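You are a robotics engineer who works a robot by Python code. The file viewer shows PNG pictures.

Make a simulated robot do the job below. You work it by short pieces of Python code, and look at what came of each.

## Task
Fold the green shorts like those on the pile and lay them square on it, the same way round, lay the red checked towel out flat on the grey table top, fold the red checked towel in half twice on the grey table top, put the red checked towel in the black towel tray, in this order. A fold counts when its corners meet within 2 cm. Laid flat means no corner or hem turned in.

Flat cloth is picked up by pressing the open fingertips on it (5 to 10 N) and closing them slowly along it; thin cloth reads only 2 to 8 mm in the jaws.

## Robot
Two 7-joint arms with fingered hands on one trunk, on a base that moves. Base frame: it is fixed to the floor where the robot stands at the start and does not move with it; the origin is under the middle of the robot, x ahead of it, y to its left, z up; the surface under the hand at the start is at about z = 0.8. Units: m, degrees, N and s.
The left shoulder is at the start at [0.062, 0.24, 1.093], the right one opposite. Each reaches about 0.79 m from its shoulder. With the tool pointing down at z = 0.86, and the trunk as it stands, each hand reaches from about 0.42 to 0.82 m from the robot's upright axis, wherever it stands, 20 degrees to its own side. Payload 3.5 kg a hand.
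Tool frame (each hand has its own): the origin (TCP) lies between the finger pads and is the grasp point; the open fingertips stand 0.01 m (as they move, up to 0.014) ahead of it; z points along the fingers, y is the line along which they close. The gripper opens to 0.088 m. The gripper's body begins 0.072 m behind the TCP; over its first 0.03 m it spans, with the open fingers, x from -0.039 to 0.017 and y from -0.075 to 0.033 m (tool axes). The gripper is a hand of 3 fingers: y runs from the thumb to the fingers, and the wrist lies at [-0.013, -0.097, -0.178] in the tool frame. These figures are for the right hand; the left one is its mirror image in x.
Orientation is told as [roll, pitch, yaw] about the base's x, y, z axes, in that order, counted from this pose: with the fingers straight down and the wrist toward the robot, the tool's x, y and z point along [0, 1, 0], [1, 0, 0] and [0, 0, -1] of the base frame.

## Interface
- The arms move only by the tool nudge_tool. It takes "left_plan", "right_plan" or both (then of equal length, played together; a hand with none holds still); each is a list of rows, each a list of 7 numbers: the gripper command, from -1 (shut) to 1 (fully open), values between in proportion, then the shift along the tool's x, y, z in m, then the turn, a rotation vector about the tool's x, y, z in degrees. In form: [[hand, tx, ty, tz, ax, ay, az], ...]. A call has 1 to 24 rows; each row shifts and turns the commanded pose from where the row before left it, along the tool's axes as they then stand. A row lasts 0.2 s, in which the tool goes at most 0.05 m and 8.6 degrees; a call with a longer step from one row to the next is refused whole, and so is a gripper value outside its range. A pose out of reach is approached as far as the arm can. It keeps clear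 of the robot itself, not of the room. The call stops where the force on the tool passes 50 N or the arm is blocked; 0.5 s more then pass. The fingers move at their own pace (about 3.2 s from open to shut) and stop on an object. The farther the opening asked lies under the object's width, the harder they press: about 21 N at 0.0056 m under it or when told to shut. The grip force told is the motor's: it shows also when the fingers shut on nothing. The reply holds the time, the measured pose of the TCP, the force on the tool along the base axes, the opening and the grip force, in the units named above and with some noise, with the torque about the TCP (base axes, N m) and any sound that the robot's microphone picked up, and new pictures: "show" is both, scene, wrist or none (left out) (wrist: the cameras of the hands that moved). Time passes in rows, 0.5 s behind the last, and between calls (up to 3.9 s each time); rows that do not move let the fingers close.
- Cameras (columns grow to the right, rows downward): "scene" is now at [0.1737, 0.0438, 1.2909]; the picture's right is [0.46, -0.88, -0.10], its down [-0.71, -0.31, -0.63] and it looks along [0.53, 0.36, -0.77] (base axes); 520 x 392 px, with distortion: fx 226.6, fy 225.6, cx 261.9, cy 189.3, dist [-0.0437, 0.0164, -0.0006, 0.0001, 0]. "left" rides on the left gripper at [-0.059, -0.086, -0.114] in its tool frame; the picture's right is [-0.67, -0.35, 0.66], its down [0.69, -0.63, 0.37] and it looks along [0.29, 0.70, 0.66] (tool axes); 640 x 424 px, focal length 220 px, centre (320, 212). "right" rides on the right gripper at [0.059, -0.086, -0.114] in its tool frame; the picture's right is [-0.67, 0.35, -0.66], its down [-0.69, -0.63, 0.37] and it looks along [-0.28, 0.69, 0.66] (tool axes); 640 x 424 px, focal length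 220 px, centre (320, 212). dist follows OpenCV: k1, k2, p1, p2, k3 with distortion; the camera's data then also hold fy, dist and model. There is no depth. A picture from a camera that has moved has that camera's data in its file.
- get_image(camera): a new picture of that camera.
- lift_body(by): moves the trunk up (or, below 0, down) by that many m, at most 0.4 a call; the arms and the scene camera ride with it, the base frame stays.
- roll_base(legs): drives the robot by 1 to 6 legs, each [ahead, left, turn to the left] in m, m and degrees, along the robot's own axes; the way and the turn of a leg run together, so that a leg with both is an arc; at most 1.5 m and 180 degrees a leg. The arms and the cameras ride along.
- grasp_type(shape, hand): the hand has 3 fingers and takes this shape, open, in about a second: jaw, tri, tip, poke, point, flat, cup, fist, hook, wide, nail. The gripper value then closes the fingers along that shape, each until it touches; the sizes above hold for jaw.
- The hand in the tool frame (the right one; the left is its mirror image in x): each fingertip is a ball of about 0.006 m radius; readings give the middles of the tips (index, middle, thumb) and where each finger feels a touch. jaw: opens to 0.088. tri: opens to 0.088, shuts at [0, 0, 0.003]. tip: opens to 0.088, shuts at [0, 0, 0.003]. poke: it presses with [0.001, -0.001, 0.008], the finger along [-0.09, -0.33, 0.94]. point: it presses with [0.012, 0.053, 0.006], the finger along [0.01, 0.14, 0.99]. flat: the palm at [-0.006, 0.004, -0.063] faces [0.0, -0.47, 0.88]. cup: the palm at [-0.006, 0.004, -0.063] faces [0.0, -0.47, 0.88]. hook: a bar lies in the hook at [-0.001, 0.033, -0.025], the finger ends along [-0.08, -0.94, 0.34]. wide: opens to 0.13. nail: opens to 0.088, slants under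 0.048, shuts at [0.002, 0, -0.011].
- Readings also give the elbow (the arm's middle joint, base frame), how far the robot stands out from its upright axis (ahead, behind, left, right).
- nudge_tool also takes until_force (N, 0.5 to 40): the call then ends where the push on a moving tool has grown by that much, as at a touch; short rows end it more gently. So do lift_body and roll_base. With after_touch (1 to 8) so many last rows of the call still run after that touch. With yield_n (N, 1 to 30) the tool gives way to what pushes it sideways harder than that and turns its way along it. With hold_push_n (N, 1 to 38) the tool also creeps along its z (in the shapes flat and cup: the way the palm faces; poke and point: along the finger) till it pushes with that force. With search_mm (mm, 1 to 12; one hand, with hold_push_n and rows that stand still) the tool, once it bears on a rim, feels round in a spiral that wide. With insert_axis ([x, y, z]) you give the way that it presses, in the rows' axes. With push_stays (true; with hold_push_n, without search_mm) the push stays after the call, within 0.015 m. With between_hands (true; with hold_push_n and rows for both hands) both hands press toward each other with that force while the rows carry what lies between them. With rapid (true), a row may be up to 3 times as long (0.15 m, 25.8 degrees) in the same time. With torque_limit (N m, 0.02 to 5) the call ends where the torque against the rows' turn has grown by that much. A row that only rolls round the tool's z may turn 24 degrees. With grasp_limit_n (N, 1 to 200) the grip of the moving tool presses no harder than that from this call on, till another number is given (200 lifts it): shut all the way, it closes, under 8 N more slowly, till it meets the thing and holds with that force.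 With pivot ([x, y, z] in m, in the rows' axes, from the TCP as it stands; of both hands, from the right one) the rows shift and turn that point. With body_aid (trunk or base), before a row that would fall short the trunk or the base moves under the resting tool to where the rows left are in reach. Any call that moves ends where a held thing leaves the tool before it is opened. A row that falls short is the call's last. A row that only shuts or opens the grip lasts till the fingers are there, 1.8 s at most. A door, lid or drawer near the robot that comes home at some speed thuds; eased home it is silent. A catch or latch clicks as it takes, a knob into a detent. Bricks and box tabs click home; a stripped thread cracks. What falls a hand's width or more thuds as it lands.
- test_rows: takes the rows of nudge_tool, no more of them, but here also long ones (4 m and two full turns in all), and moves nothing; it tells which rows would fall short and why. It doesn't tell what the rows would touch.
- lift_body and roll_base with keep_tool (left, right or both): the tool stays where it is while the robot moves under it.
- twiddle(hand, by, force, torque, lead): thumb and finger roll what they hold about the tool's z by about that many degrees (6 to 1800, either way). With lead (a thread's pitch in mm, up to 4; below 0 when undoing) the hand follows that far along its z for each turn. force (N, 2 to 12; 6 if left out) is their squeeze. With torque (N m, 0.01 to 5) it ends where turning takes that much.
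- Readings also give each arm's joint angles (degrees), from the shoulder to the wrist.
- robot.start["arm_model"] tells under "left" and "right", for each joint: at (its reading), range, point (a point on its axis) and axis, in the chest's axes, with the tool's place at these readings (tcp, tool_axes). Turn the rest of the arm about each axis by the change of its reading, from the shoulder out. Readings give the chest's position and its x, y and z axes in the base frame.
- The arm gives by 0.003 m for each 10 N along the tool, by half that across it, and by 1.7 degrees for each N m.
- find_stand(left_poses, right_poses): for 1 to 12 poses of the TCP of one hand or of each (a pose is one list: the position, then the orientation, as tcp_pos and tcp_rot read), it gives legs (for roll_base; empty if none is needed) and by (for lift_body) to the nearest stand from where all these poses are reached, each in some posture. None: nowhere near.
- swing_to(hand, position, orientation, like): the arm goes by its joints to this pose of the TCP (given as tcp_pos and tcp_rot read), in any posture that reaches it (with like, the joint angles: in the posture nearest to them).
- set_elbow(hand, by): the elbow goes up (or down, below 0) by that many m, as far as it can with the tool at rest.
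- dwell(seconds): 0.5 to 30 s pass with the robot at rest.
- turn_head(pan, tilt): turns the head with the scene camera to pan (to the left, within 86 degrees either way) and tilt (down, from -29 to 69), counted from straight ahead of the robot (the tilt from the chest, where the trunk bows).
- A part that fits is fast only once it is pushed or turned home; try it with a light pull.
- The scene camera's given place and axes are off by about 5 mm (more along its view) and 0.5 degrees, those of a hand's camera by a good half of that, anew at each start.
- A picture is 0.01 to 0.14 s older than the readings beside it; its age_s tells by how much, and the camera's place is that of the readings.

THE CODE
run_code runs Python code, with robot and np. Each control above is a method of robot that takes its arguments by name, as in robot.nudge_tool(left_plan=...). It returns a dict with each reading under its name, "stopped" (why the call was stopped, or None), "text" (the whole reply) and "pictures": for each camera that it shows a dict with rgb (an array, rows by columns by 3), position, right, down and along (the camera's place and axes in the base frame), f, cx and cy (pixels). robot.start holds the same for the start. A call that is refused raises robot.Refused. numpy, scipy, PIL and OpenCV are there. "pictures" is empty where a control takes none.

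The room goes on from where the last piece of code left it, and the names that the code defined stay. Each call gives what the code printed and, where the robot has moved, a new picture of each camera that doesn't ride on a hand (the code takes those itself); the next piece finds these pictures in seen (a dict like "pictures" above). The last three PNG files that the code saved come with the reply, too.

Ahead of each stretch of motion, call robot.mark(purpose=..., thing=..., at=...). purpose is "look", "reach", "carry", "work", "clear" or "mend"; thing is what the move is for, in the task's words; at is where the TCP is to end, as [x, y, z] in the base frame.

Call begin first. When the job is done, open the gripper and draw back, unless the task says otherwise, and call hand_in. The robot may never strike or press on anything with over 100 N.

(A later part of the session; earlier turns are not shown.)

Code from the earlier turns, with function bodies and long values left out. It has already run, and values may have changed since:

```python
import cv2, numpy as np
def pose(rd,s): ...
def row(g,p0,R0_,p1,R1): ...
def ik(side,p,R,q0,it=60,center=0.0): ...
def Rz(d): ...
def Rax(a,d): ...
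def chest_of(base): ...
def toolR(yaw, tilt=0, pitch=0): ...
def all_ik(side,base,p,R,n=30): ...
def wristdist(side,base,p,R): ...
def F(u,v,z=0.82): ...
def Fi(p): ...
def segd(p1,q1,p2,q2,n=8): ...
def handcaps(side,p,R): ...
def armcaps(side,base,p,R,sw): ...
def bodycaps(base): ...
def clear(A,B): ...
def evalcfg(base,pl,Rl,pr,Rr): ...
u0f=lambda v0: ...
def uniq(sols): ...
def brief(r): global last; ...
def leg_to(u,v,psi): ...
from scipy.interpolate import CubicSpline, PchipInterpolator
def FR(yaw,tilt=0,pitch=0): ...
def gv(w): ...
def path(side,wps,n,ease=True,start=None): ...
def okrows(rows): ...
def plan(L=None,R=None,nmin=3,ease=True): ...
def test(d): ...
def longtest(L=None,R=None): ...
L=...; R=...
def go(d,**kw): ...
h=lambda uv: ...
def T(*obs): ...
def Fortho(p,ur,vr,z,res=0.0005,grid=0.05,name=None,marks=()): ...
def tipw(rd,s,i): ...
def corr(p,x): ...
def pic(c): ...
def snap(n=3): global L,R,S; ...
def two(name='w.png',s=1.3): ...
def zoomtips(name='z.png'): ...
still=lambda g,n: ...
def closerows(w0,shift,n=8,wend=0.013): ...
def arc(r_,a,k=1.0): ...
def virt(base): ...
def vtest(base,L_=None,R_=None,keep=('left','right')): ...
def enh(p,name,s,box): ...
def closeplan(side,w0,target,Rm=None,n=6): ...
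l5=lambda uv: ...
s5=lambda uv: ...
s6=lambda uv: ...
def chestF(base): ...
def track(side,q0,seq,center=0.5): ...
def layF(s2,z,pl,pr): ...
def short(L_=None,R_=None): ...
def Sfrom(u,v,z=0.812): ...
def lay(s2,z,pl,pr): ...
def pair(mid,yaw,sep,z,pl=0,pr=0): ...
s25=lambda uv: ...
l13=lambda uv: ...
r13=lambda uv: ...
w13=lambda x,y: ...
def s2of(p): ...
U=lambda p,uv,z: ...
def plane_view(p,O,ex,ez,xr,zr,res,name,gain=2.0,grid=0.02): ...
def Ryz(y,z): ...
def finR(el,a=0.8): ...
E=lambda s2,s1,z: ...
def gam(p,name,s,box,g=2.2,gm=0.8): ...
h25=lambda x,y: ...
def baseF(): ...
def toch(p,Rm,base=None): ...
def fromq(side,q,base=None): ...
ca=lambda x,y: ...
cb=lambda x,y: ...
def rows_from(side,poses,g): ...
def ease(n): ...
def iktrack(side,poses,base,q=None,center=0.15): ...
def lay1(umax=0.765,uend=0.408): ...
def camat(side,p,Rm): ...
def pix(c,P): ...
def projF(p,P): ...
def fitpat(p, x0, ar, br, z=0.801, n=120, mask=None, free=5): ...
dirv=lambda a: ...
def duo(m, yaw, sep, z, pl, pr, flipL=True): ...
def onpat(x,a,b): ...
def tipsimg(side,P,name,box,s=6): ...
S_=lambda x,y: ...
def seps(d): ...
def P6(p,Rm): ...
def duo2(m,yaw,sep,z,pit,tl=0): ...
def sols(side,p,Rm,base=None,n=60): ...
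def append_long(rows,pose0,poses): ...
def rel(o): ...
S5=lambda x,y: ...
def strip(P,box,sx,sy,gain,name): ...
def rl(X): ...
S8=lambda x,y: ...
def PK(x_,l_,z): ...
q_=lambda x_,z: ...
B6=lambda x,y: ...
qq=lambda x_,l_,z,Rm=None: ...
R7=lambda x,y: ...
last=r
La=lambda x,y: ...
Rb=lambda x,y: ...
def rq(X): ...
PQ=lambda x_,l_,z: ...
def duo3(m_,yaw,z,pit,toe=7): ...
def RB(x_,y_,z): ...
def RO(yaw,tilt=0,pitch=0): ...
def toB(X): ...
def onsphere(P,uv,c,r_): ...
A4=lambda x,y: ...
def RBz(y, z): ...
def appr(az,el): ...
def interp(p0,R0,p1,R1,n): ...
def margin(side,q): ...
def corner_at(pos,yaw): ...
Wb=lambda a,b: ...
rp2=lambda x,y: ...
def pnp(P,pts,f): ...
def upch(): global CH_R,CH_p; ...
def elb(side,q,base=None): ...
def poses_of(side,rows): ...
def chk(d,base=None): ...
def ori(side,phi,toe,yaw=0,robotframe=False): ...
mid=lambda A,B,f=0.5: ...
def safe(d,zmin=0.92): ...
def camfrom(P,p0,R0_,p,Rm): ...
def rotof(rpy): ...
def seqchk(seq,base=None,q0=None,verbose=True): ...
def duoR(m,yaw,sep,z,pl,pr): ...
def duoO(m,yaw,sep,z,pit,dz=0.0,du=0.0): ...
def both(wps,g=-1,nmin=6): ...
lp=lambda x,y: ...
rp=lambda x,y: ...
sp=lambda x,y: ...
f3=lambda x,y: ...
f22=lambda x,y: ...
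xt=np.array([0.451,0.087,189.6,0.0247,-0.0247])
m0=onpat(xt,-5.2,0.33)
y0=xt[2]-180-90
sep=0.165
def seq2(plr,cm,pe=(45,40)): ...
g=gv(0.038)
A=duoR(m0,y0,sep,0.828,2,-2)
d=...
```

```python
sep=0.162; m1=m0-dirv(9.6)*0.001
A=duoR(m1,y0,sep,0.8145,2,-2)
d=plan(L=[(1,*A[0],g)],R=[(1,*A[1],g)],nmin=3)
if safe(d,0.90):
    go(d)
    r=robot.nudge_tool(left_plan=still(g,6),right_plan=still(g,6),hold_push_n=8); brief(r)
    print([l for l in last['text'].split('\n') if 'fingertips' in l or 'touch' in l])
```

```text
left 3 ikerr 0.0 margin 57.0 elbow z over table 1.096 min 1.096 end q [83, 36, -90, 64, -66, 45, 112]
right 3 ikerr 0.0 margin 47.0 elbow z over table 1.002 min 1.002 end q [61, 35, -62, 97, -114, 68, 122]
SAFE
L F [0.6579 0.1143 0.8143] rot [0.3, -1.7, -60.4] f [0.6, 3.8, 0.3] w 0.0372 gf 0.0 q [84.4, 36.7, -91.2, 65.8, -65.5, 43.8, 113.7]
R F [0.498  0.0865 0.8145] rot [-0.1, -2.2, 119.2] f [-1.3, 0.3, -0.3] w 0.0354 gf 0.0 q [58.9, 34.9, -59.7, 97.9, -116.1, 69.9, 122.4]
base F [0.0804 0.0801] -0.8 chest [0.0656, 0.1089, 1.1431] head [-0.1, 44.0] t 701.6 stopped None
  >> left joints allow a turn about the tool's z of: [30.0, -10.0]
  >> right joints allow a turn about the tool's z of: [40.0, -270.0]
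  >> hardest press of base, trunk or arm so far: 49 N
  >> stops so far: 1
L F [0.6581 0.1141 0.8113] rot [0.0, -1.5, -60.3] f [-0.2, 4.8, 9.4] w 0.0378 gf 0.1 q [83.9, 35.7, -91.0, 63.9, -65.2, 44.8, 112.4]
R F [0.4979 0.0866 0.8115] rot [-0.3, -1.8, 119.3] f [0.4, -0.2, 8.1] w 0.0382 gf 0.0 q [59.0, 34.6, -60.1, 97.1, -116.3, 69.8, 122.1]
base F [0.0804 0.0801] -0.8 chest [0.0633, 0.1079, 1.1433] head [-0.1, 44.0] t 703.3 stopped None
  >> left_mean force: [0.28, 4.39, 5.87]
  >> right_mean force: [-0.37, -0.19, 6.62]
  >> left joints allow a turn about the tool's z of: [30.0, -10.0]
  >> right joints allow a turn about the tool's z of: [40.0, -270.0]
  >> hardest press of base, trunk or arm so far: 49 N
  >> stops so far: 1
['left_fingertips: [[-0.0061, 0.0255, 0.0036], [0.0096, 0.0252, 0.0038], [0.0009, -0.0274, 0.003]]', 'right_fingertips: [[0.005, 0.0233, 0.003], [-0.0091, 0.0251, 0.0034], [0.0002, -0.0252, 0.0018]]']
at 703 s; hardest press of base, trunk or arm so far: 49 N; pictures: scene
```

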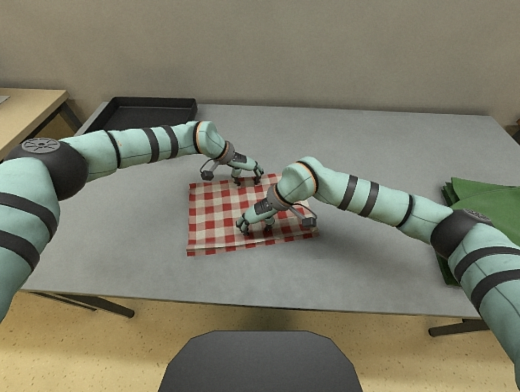

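```python
robot.mark(purpose='work',thing='red checked towel',at=F(0.39,0.195,0.827).tolist())
cr=closerows(0.038,0)
r=robot.nudge_tool(left_plan=cr,right_plan=cr,hold_push_n=8); brief(r)
snap(4)
tipsimg('left',L,'a.png',(200,120,520,400),3); tipsimg('right',R,'b.png',(160,120,480,400),3)
Fortho(S,(0.40,0.76),(-0.12,0.32),0.803,res=0.0005,name='c.png',grid=0.02);
print([l for l in last['text'].split('\n') if 'fingertips' in l or 'touch' in l])
```

```text
L F [0.6573 0.1126 0.8099] rot [0.0, -2.1, -60.4] f [-5.3, 2.6, 8.0] w 0.0076 gf 21.0 q [83.4, 35.7, -90.5, 63.8, -64.9, 44.6, 111.8]
R F [0.4974 0.0872 0.8101] rot [-0.4, -2.2, 119.3] f [0.4, -1.0, 9.0] w 0.0088 gf 21.1 q [58.6, 34.5, -60.0, 96.9, -116.1, 69.5, 121.7]
base F [0.0804 0.0801] -0.8 chest [0.0629, 0.1077, 1.1433] head [-0.1, 44.0] t 708.8 stopped None
  >> left_mean force: [-0.33, 2.95, 7.56]
  >> right_mean force: [-0.55, -0.12, 7.47]
  >> left joints allow a turn about the tool's z of: [30.0, -10.0]
  >> right joints allow a turn about the tool's z of: [40.0, -270.0]
  >> hardest press of base, trunk or arm so far: 49 N
  >> stops so far: 1
['left_fingertips: [[-0.0019, 0.0098, 0.0033], [0.0091, 0.0075, 0.0018], [-0.0001, -0.0039, 0.0]]', 'right_fingertips: [[0.0043, 0.0077, 0.0021], [-0.0084, 0.0099, 0.0027], [-0.0002, -0.0052, -0.0007]]']
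at 709 s; hardest press of base, trunk or arm so far: 49 N; pictures: scene, a.png, b.png, c.png
```

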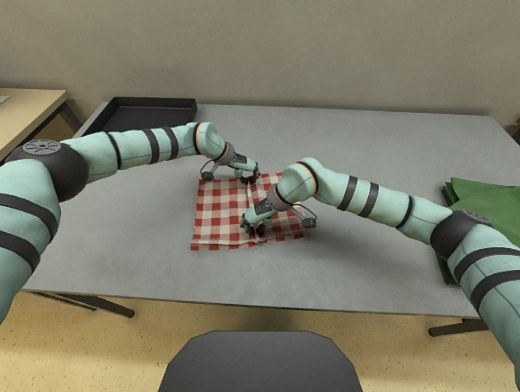

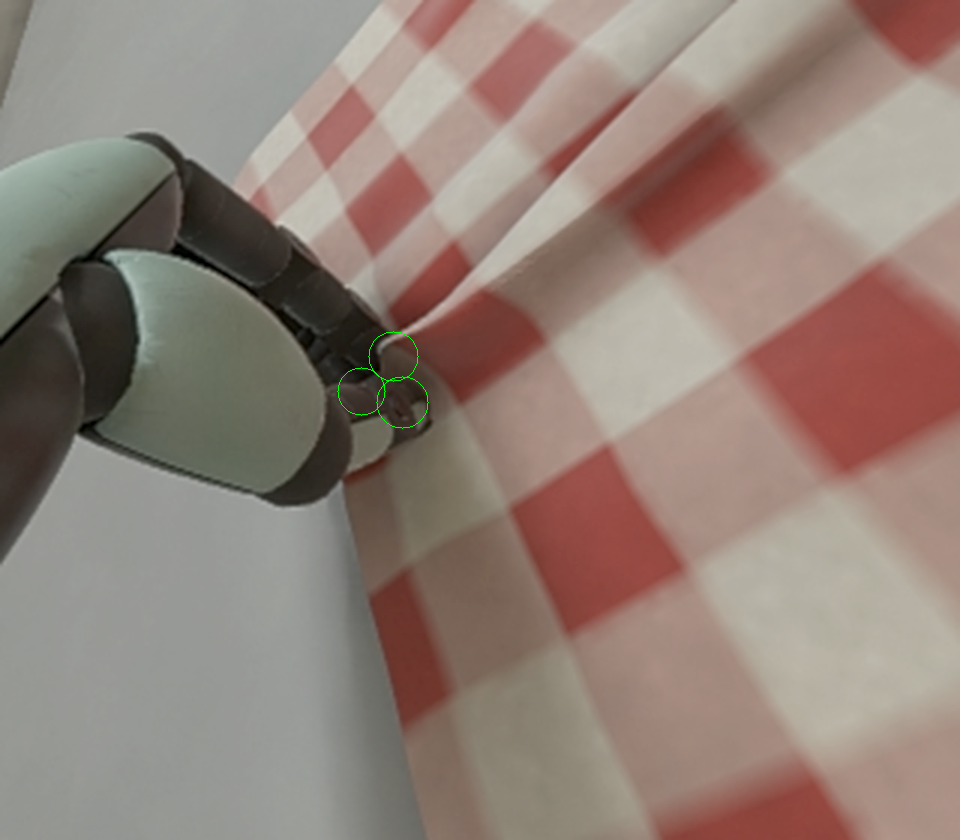

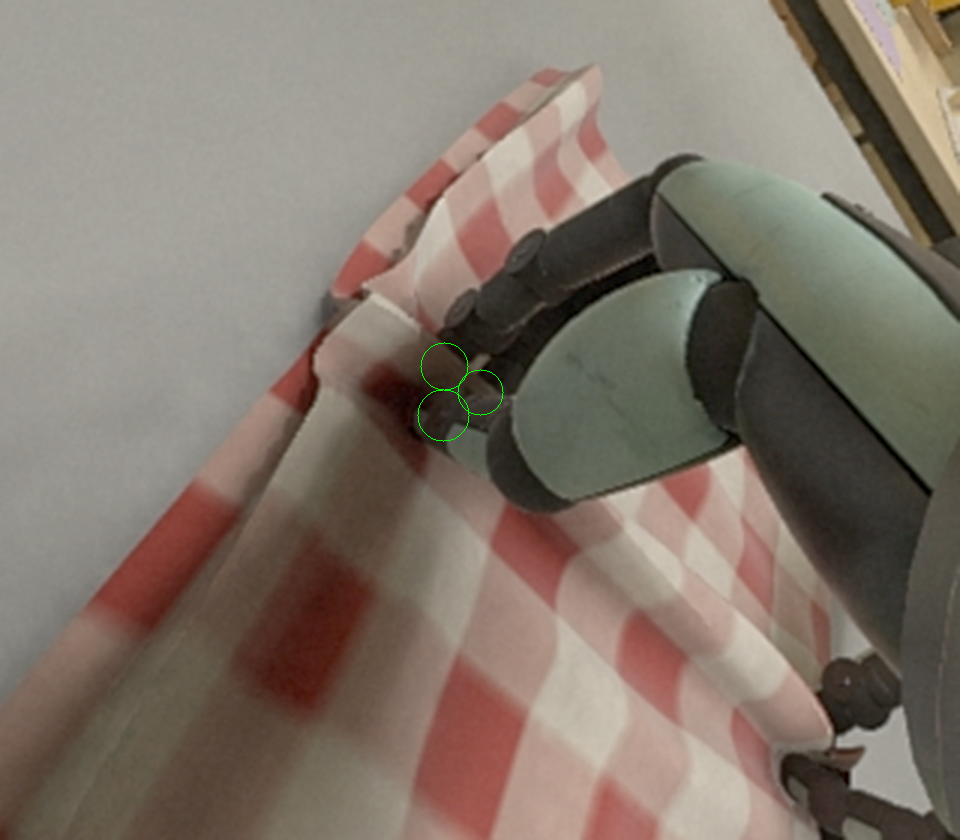

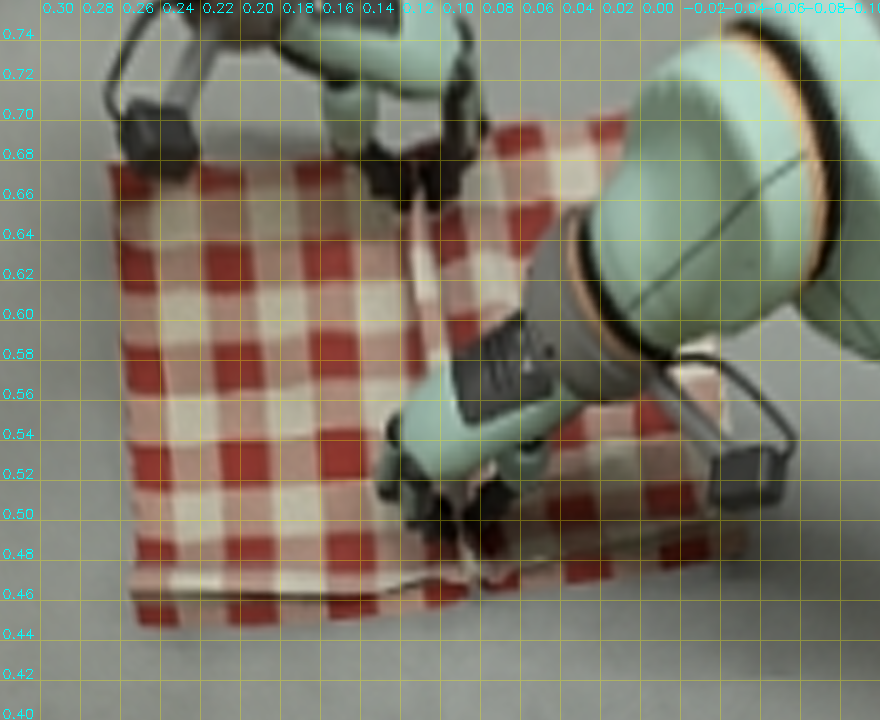

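```python
xl0=np.array([0.456,0.078,183.5,0.0247,-0.0247])
res={}
for nm,P,x0_,ar,br in (('S left',S,xl0,(-9,-2.2),(-6.3,-1.8)),('L left',L,xl0,(-9,-5),(-5,-1.6))):
    x,c=fitpat(P,x0_,ar,br,z=0.803,free=3); print(nm,x.round(4),round(c,3)); res[nm]=x
for yaw0 in (186,190,194):
  for dv_ in (0.104,0.112):
    x,c=fitpat(R,np.array([0.447,dv_,yaw0,0.0247,-0.0247]),(-7,-1.8),(2,5.5),z=0.803,free=3); print('R right',x.round(4),round(c,3))
res['R right']=x
x,c=fitpat(L,x,(-9.3,-6),(2,6.5),z=0.803,free=3); print('L right',x.round(4),round(c,3)); res['L right']=x
for nm,x in res.items():
    da=dirv(x[2]); db=np.array([da[1],-da[0]]); o=[]
    for s in ('left','right'):
        p,Rm=pose(last,s); X=Fi(p+Rm@np.array([0,0.002,0])); o.append((round((X[:2]-x[:2])@da/x[3],2),round((X[:2]-x[:2])@db/x[4],2)))
    print(nm,o)
gam(L,'a.png',1.5,(0,0,640,424),g=1.6,gm=1.1); gam(R,'b.png',1.5,(0,0,640,424),g=1.6,gm=1.1)
```

```text
S left [  0.4511   0.0802 184.6106   0.0247  -0.0247] 0.945
L left [  0.4502   0.0806 183.6149   0.0247  -0.0247] 0.83
R right [  0.4537   0.1146 187.0417   0.0247  -0.0247] 0.915
R right [  0.4534   0.1144 187.1347   0.0247  -0.0247] 0.914
R right [  0.4535   0.1146 187.0545   0.0247  -0.0247] 0.914
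R right [  0.4496   0.1118 189.4922   0.0247  -0.0247] 0.85
R right [  0.4498   0.1107 189.6927   0.0247  -0.0247] 0.838
R right [  0.4502   0.1122 188.9361   0.0247  -0.0247] 0.777
L right [  0.4525   0.1126 187.7695   0.0247  -0.0247] 0.749
S left [(np.float64(-8.43), np.float64(-0.56)), (np.float64(-1.88), np.float64(-0.21))]
L left [(np.float64(-8.46), np.float64(-0.68)), (np.float64(-1.91), np.float64(-0.23))]
R right [(np.float64(-8.28), np.float64(1.37)), (np.float64(-1.73), np.float64(1.21))]
L right [(np.float64(-8.22), np.float64(1.2)), (np.float64(-1.66), np.float64(1.18))]
at 709 s; hardest press of base, trunk or arm so far: 49 N; pictures: a.png, b.png
```

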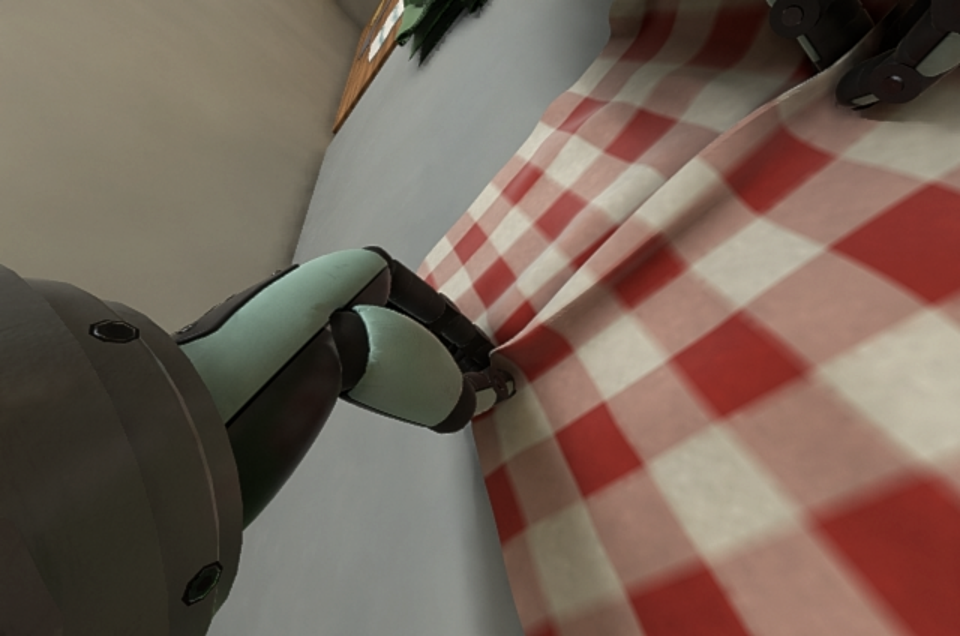

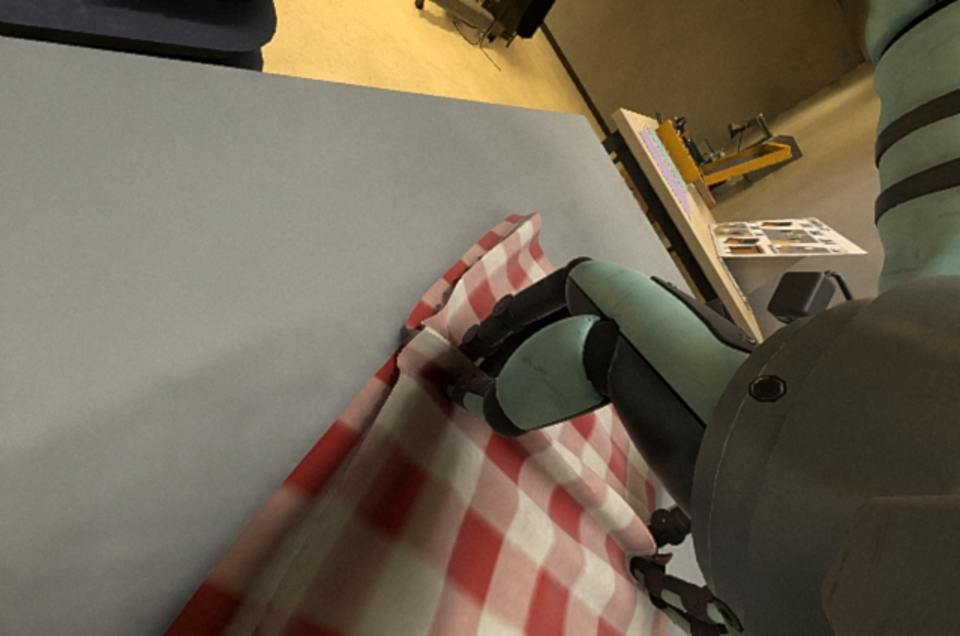

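```python
def duopath(keys,n,start,ease=True,g=-1,mk=None):
    # keys: list of (frac,[mu,mv,yaw,sep,z,pl,pr]); start: same vector for frac 0
    mk=mk or (lambda k:duoR(k[:2],k[2],k[3],k[4],k[5],k[6]))
    ts=[0]+[k[0] for k in keys]; K=np.array([start]+[k[1] for k in keys],float)
    s=np.arange(1,n+1)/n
    if ease: s=0.55*s+0.45*(0.5-0.5*np.cos(np.pi*s))
    V=PchipInterpolator(ts,K)(np.clip(s,0,1)); d={}
    for i,sd in enumerate(('left','right')):
        p,Rm=pose(last,sd); rows=[]
        for v in V:
            p1,R1=mk(v)[i]; rows.append(row(g,p,Rm,p1,R1)); p,Rm=np.array(p1),R1
        d[sd+'_plan']=rows
    return d
k0=[0.5774,0.0999,-80.8,0.162,0.81,2,-2]
k1=[0.605,0.095,-4,0.162,0.985,30,30]
d=duopath([(0.2,[0.5774,0.0999,-80.8,0.162,0.89,6,5]),(0.42,[0.58,0.099,-78,0.162,0.975,22,21]),(0.58,[0.587,0.098,-60,0.162,0.992,30,30]),(1,k1)],24,k0)
print(seps(d).min(),seps(d).max(),np.abs(np.array(d['left_plan'])[:,4:]).max())
if safe(d,0.90):
    go(d); snap(4)
    gam(L,'a.png',1.5,(0,0,640,424),g=1.6,gm=1.0); gam(R,'b.png',1.5,(0,0,640,424),g=1.6,gm=1.0); gam(S,'c.png',4,(140,60,400,300),g=1.6)
```

```text
0.162 0.162 6.432820899133819
left 24 ikerr 0.0 margin 15.0 elbow z over table 1.103 min 1.103 end q [92, 58, -90, 129, 45, -97, 134]
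right 24 ikerr 0.0 margin 38.0 elbow z over table 0.998 min 0.998 end q [110, 39, -92, 83, -96, 98, 36]
SAFE
L F [0.6107 0.176  0.9806] rot [0.0, -29.9, 15.5] f [-0.1, 2.0, 2.0] w 0.0064 gf 20.4 q [113.0, 52.8, -115.5, 127.9, 43.4, -89.5, 151.2]
R F [0.6003 0.015  0.9803] rot [0.3, 29.9, -164.1] f [0.0, -1.6, -1.3] w 0.0032 gf 20.2 q [102.4, 38.4, -82.8, 83.1, -106.1, 104.8, 35.0]
base F [0.0804 0.0801] -0.8 chest [0.0631, 0.1085, 1.1478] head [-0.1, 44.0] t 714.4 stopped None
  >> left joints allow a turn about the tool's z of: [210.0, -20.0]
  >> right joints allow a turn about the tool's z of: [120.0, -180.0]
  >> hardest press of base, trunk or arm so far: 49 N
  >> stops so far: 1
at 715 s; hardest press of base, trunk or arm so far: 49 N; pictures: scene, a.png, b.png, c.png
```

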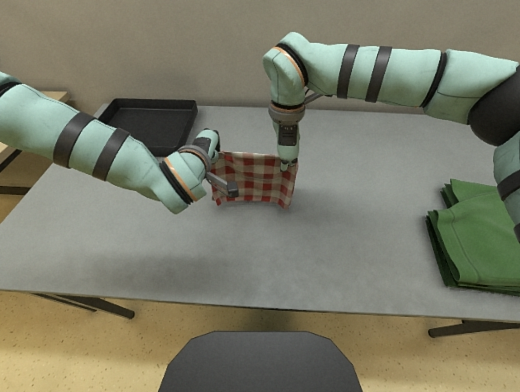

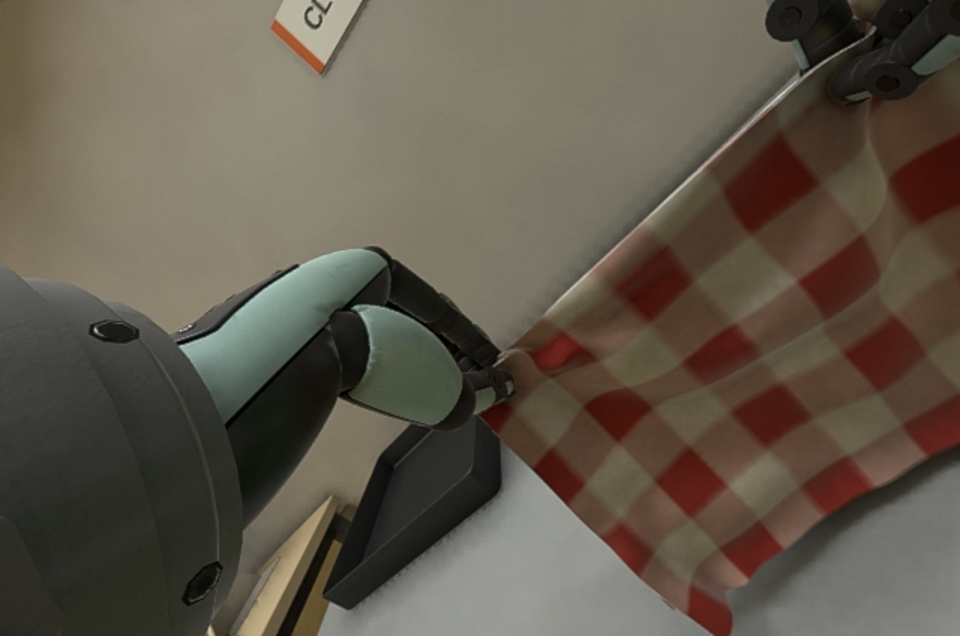

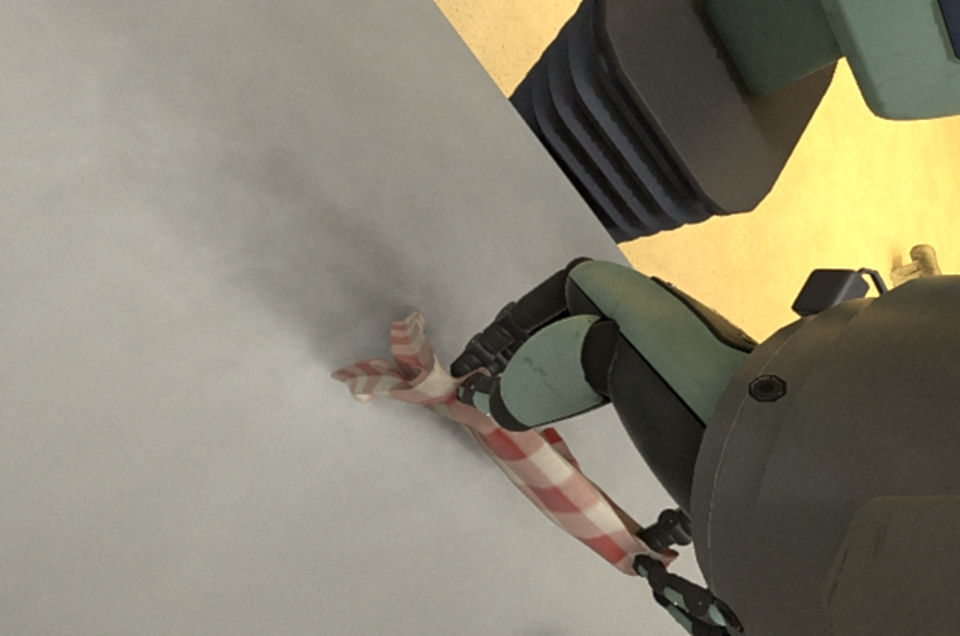

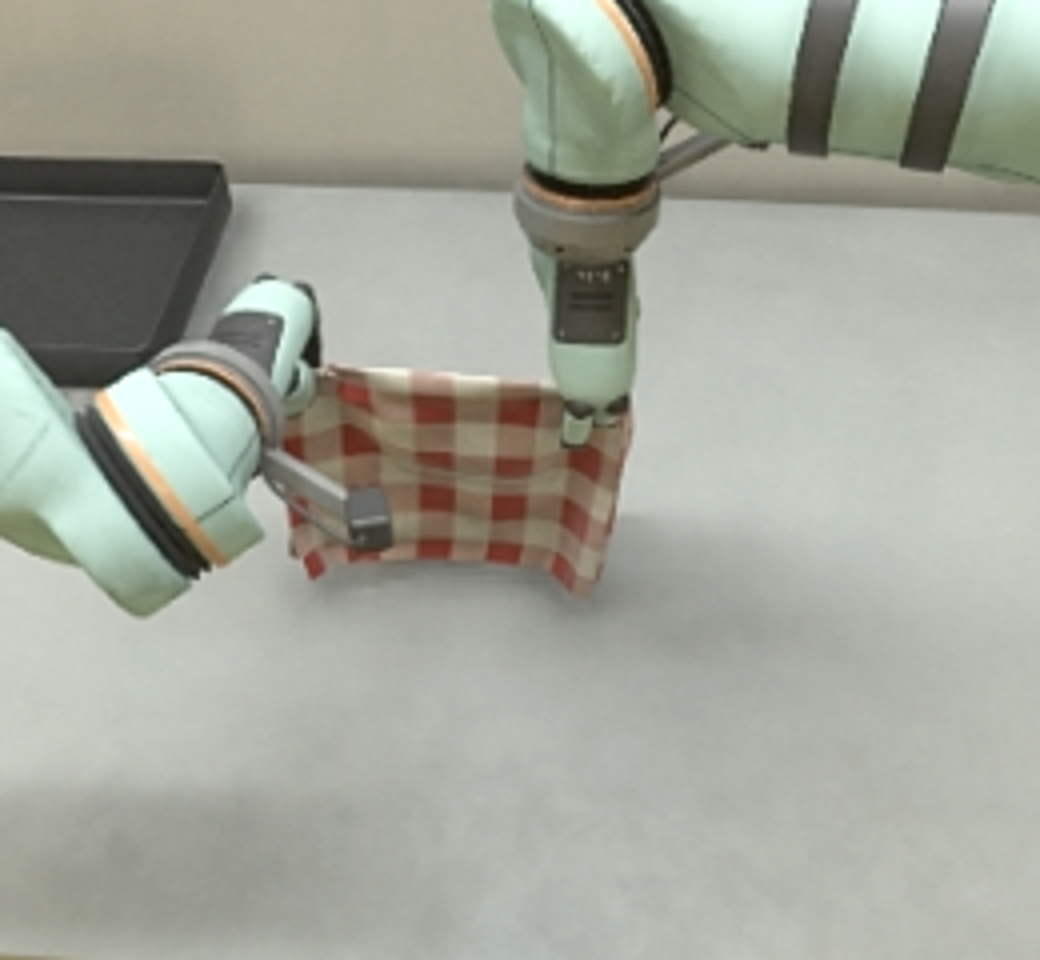

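```python
snap(5)
gam(R,'a.png',8,(210,190,350,310),g=1.6,gm=1.0); gam(L,'b.png',6,(480,0,640,150),g=2.2,gm=0.9); gam(S,'c.png',10,(200,140,310,220),g=1.9)
print([l for l in last['text'].split('\n') if 'fingertips' in l or 'touch' in l])
print('lead gusset corner',T((S,(140+585/4,60+596/4)),(R,(412/1.5,313/1.5))))
print('lead hem corner',T((S,(140+314/4,60+580/4)),(L,(728/1.5,640/1.5))))
print('lead edge mid',T((S,(140+450/4,60+562/4)),(L,(868/1.5,487/1.5))))
```

```text
['left_fingertips: [[-0.0007, 0.0082, 0.003], [0.0093, 0.0069, 0.0015], [0.0002, -0.0047, 0.0007]]', 'right_fingertips: [[0.0033, 0.0049, 0.0022], [-0.009, 0.0094, 0.003], [-0.0052, -0.0004, 0.0002]]']
lead gusset corner (array([0.5681, 0.002 , 0.8066]), [0.0013, 0.0013])
lead hem corner (array([0.5688, 0.1901, 0.8295]), [0.0005, 0.0005])
lead edge mid (array([0.6001, 0.0979, 0.8052]), [0.0007, 0.0007])
at 717 s; hardest press of base, trunk or arm so far: 49 N; pictures: a.png, b.png, c.png
```

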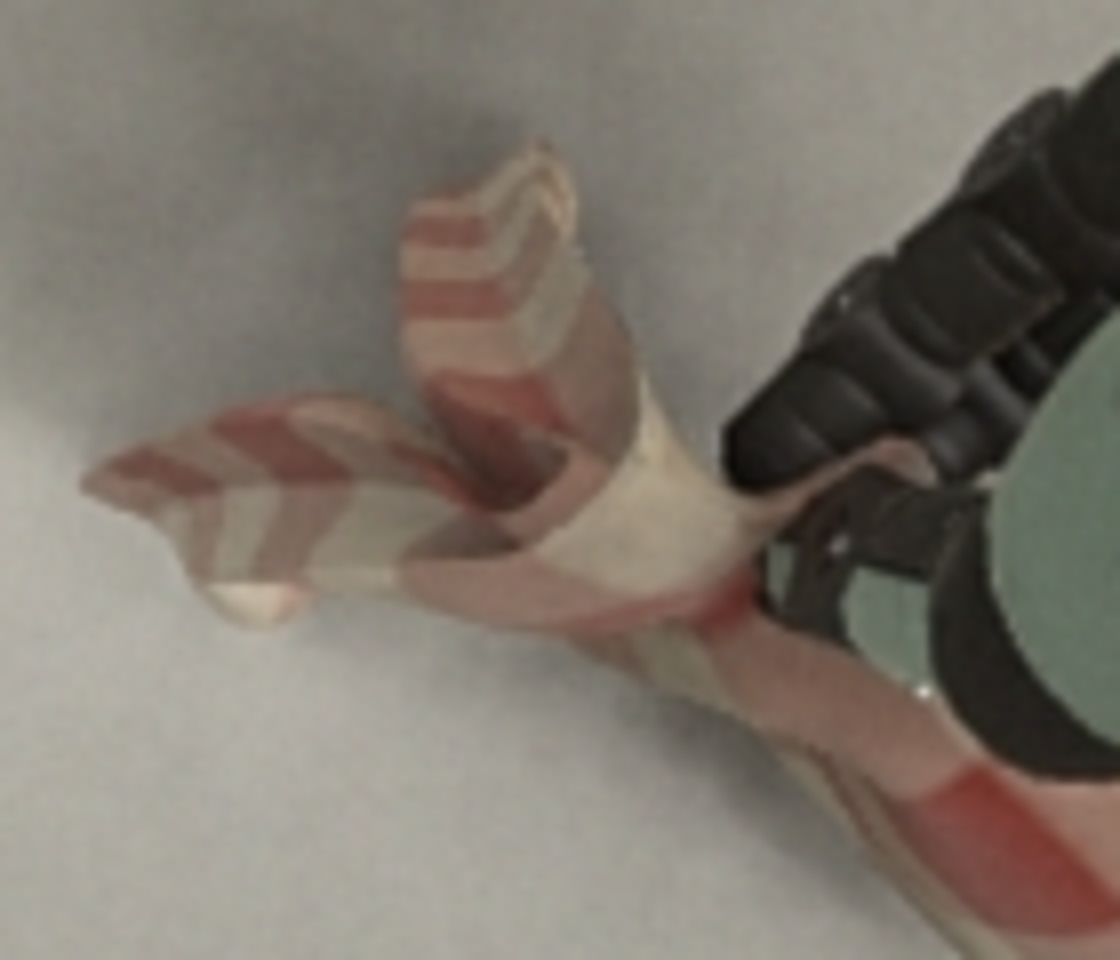

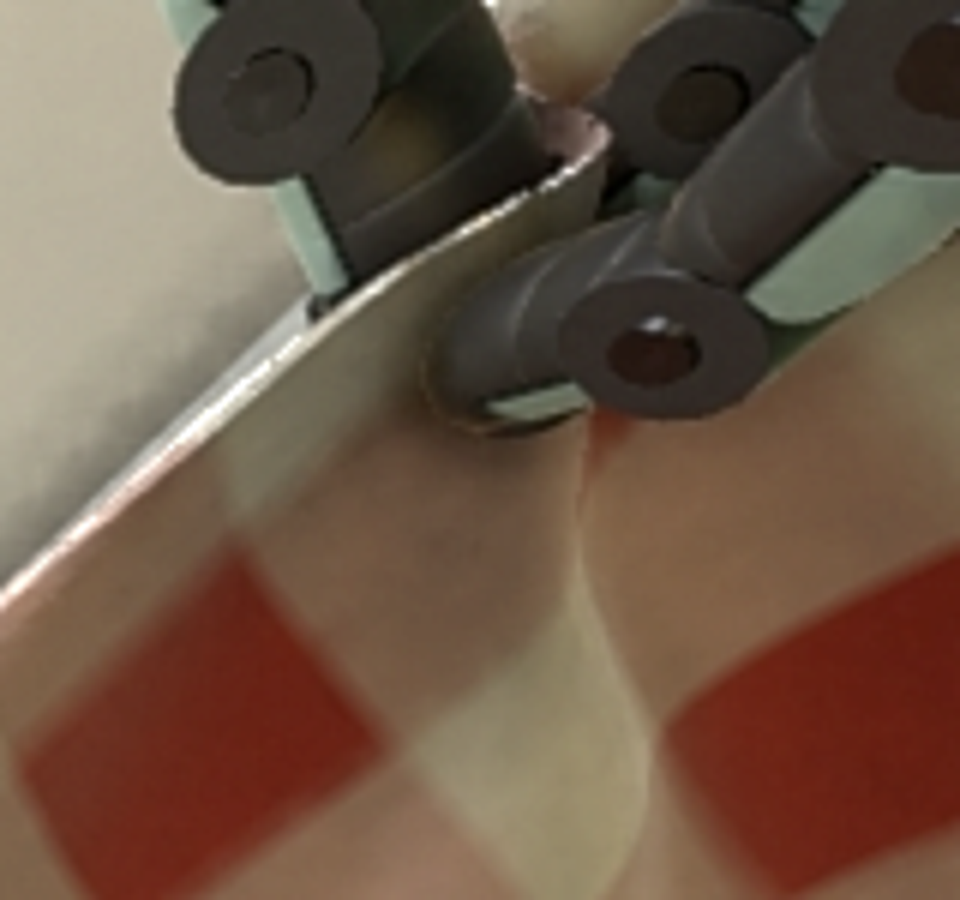

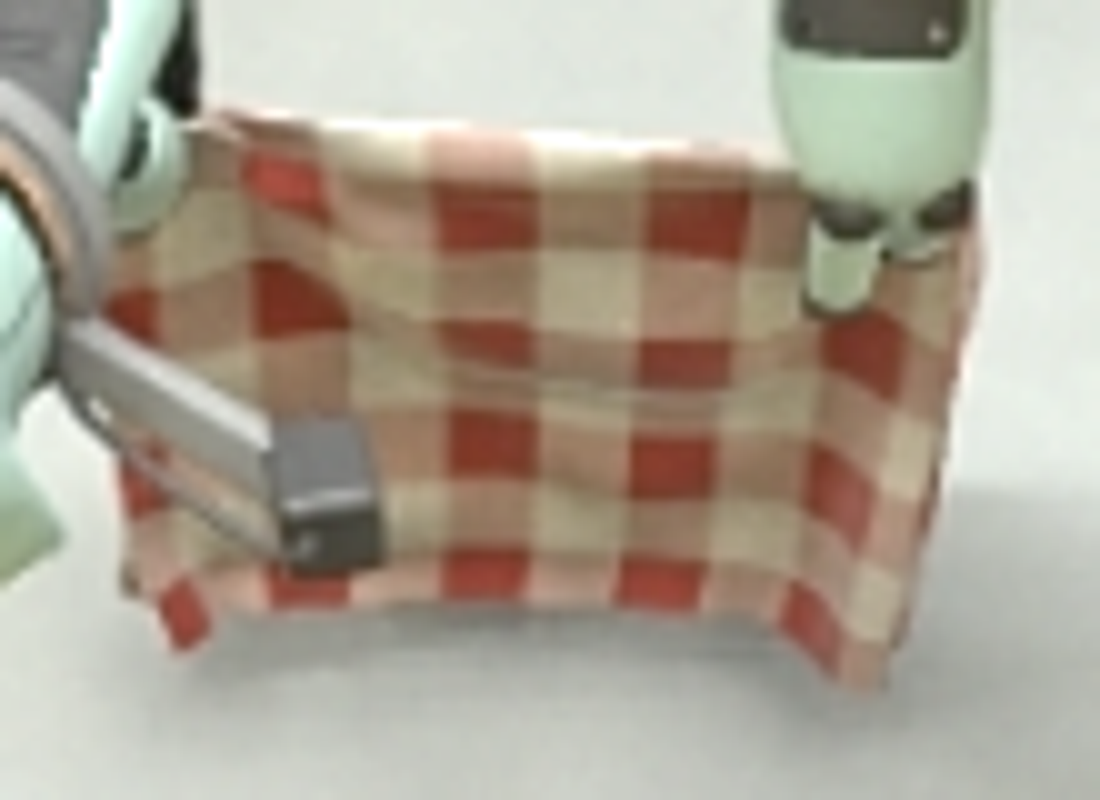

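```python
snap(8)
gam(L,'a.png',9,(425,330,545,424),g=2.2,gm=0.9); gam(S,'b.png',28,(206,186,242,212),g=2.0)
print(Fi(L['position']),Fi(S['position']),Fi(R['position']))
```

```text
[0.4772 0.1285 1.0361] [0.23   0.0785 1.3455] [ 0.6137 -0.0451  1.1275]
at 717 s; hardest press of base, trunk or arm so far: 49 N; pictures: a.png, b.png
```

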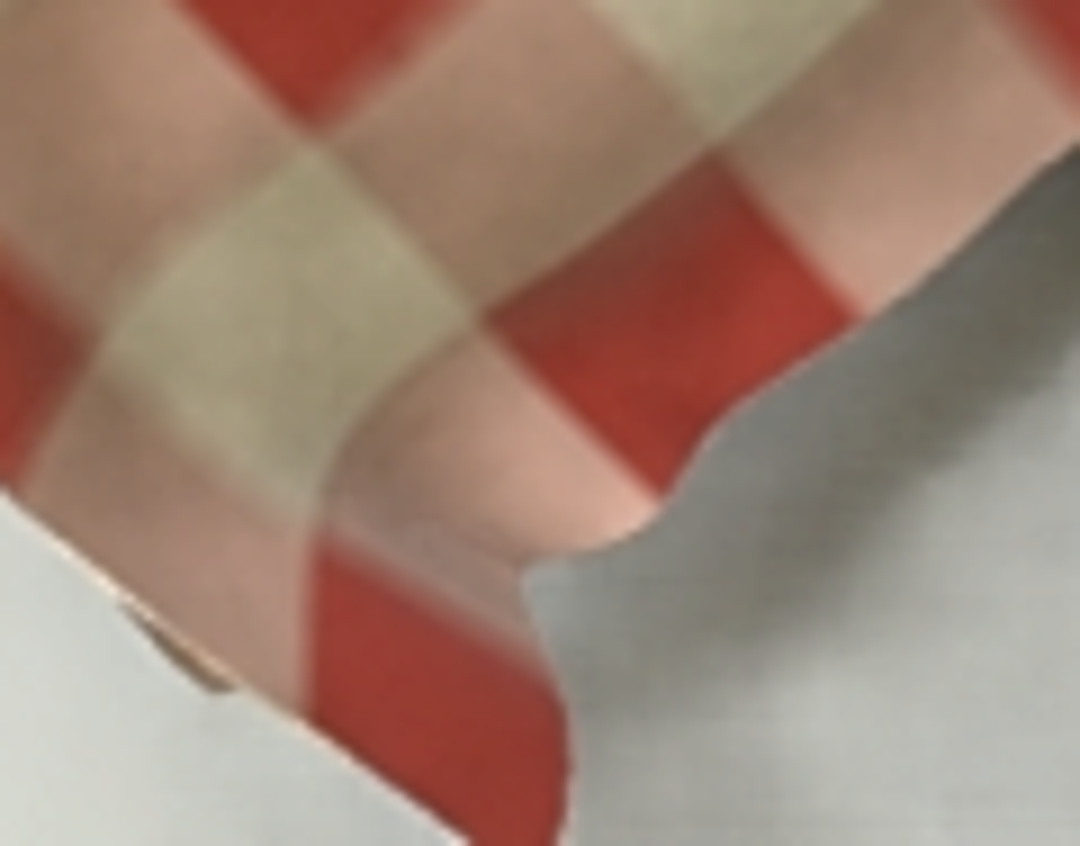

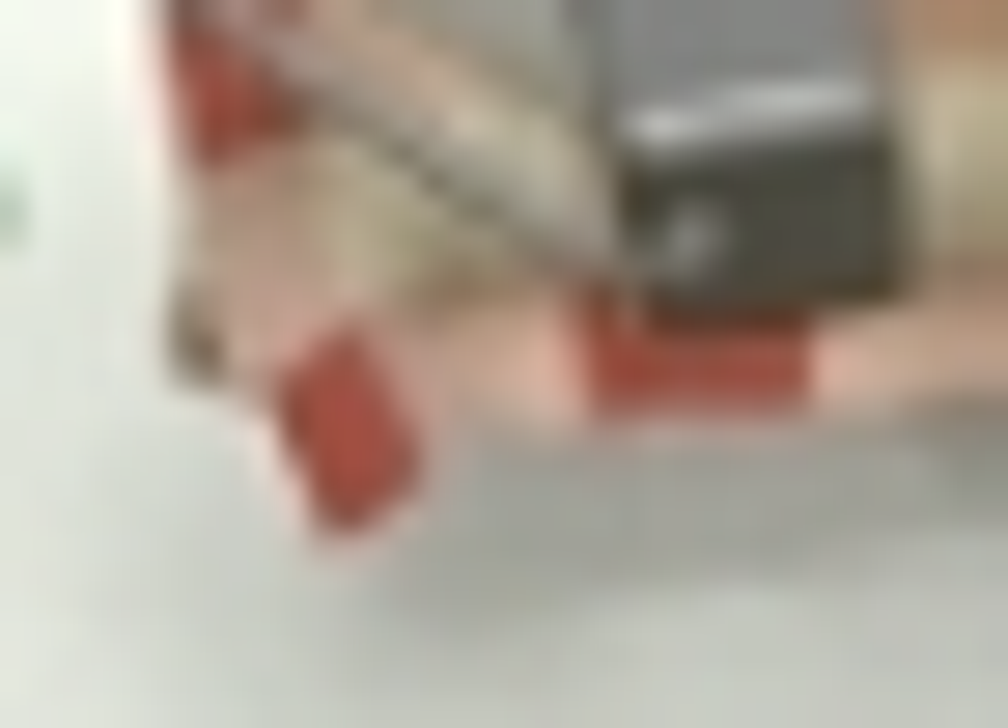

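```python
from scipy.optimize import least_squares
obsL={(-8,-5):(315,140),(-9,-5):(95,345),(-9.63,-5):(15,490),(-8,-6):(480,322),(-9,-6):(320,532),(-9.63,-6):(305,718),(-9,-6.78):(555,680),(-8,-6.78):(660,502),(-7,-6):(715,148),(-7,-6.78):(862,318),(-9.63,-6.78):(545,890)}
obsS={(-9,-6):(350,320),(-9.63,-6):(268,380),(-9,-6.78):(430,470),(-9.63,-6.78):(335,555),(-8,-6.78):(585,415),(-7,-6.78):(812,405),(-8,-6):(570,290),(-9,-5):(305,125),(-9.63,-5):(205,172)}
ks=list(obsL); 
def resid(y,y0_):
    X=y[:-2].reshape(-1,3); r=[]
    for i,k in enumerate(ks):
        r+=list((projF(L,X[i:i+1])[0]-[425+obsL[k][0]/9-.44,330+obsL[k][1]/9-.44])/0.7)
        if k in obsS: r+=list((projF(S,X[i:i+1])[0]+y[-2:]-[206+obsS[k][0]/28-.48,186+obsS[k][1]/28-.48])/0.4)
        for j,k2 in enumerate(ks[:i]):
            dm=np.hypot(k[0]-k2[0],k[1]-k2[1])*0.0247
            if dm<0.036: e=np.linalg.norm(X[i]-X[j])-dm; r.append(e/(0.0005 if e>0 else 0.0012))
    r+=list(y[-2:]/0.7); r.append((X[0,2]-0.85)/0.008)
    return np.array(r)
for trial in range(4):
    X0=np.array([U(L,(425+obsL[k][0]/9,330+obsL[k][1]/9),0.85+(k[1]+5)*0.0247*(1-0.15*trial)+np.random.randn()*0.003) for k in ks]); y=np.r_[X0.ravel(),0,0]
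    o=least_squares(resid,y,args=(None,),x_scale=np.r_[np.full(X0.size,1e-3),1,1]); print(round(o.cost,1),o.x[-2:].round(2))
    if trial in (0,3):
        for k,X in zip(ks,o.x[:-2].reshape(-1,3)): print('   ',k,X.round(4))
```

```text
35.1 [-0.12 -0.66]
    (-8, -5) [0.6061 0.1696 0.8489]
    (-9, -5) [0.6018 0.1944 0.8508]
    (-9.63, -5) [0.5938 0.206  0.8537]
    (-8, -6) [0.603  0.1713 0.8244]
    (-9, -6) [0.5951 0.1937 0.8272]
    (-9.63, -6) [0.5825 0.2005 0.8324]
    (-9, -6.78) [0.5864 0.188  0.8113]
    (-8, -6.78) [0.5962 0.1714 0.8059]
    (-7, -6) [0.605  0.1466 0.8226]
    (-7, -6.78) [0.5998 0.1483 0.8041]
    (-9.63, -6.78) [0.5742 0.1953 0.8162]
35.1 [-0.12 -0.66]
35.1 [-0.12 -0.66]
37.4 [-0.13 -0.63]
    (-8, -5) [0.6074 0.1701 0.8469]
    (-9, -5) [0.6032 0.1949 0.8489]
    (-9.63, -5) [0.5944 0.2062 0.8529]
    (-8, -6) [0.6046 0.1718 0.8223]
    (-9, -6) [0.5957 0.1942 0.8262]
    (-9.63, -6) [0.5829 0.2014 0.8316]
    (-9, -6.78) [0.5811 0.1838 0.8219]
    (-8, -6.78) [0.5958 0.172  0.8057]
    (-7, -6) [0.606  0.1468 0.8208]
    (-7, -6.78) [0.6008 0.1486 0.8023]
    (-9.63, -6.78) [0.5748 0.1956 0.815 ]
at 717 s; hardest press of base, trunk or arm so far: 49 N; pictures: none, as the robot has not moved
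```

```python
kA=[0.605,0.095,-4,0.162,0.982,30,30]
kE=[0.388,0.11,-4,0.162,0.831,40,30]
d=duopath([(0.2,[0.557,0.098,-4,0.162,0.970,31,30]),(0.47,[0.492,0.103,-4,0.162,0.933,34,30]),(0.75,[0.435,0.107,-4,0.162,0.878,38,30]),(1,kE)],14,kA)
print(seps(d).min(),seps(d).max())
if safe(d,0.90):
    go(d); snap(4)
    gam(L,'a.png',1.5,(0,0,640,424),g=1.6,gm=1.0); gam(R,'b.png',1.5,(0,0,640,424),g=1.6,gm=1.0)
    Fortho(S,(0.28,0.64),(-0.10,0.30),0.805,res=0.0004,name='c.png',grid=0.02);
```

```text
0.162 0.162
left 14 ikerr 0.0245 margin 1.0 elbow z over table 0.953 min 0.883 end q [-1, 39, -64, 138, -41, -84, 100]
right 14 ikerr 0.0 margin 19.0 elbow z over table 1.139 min 1.139 end q [93, 34, -97, 125, -121, 79, 91]
SAFE
L F [0.3938 0.1909 0.8311] rot [0.6, -39.7, 15.9] f [0.8, 2.0, 0.4] w 0.006 gf 20.9 q [-15.0, 28.8, -51.6, 136.7, -49.1, -63.9, 84.2]
R F [0.3823 0.0282 0.8314] rot [0.3, 29.9, -163.6] f [1.1, -0.5, -0.5] w 0.0032 gf 20.7 q [82.7, 34.9, -89.2, 124.7, -129.7, 91.4, 83.4]
base F [0.0804 0.0801] -0.8 chest [0.0614, 0.1077, 1.1481] head [-0.1, 44.0] t 721.8 stopped None
  >> left joints allow a turn about the tool's z of: [50.0, -20.0]
  >> right joints allow a turn about the tool's z of: [60.0, -90.0]
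  >> hardest press of base, trunk or arm so far: 49 N
  >> stops so far: 1
at 722 s; hardest press of base, trunk or arm so far: 49 N; pictures: scene, a.png, b.png, c.png
```

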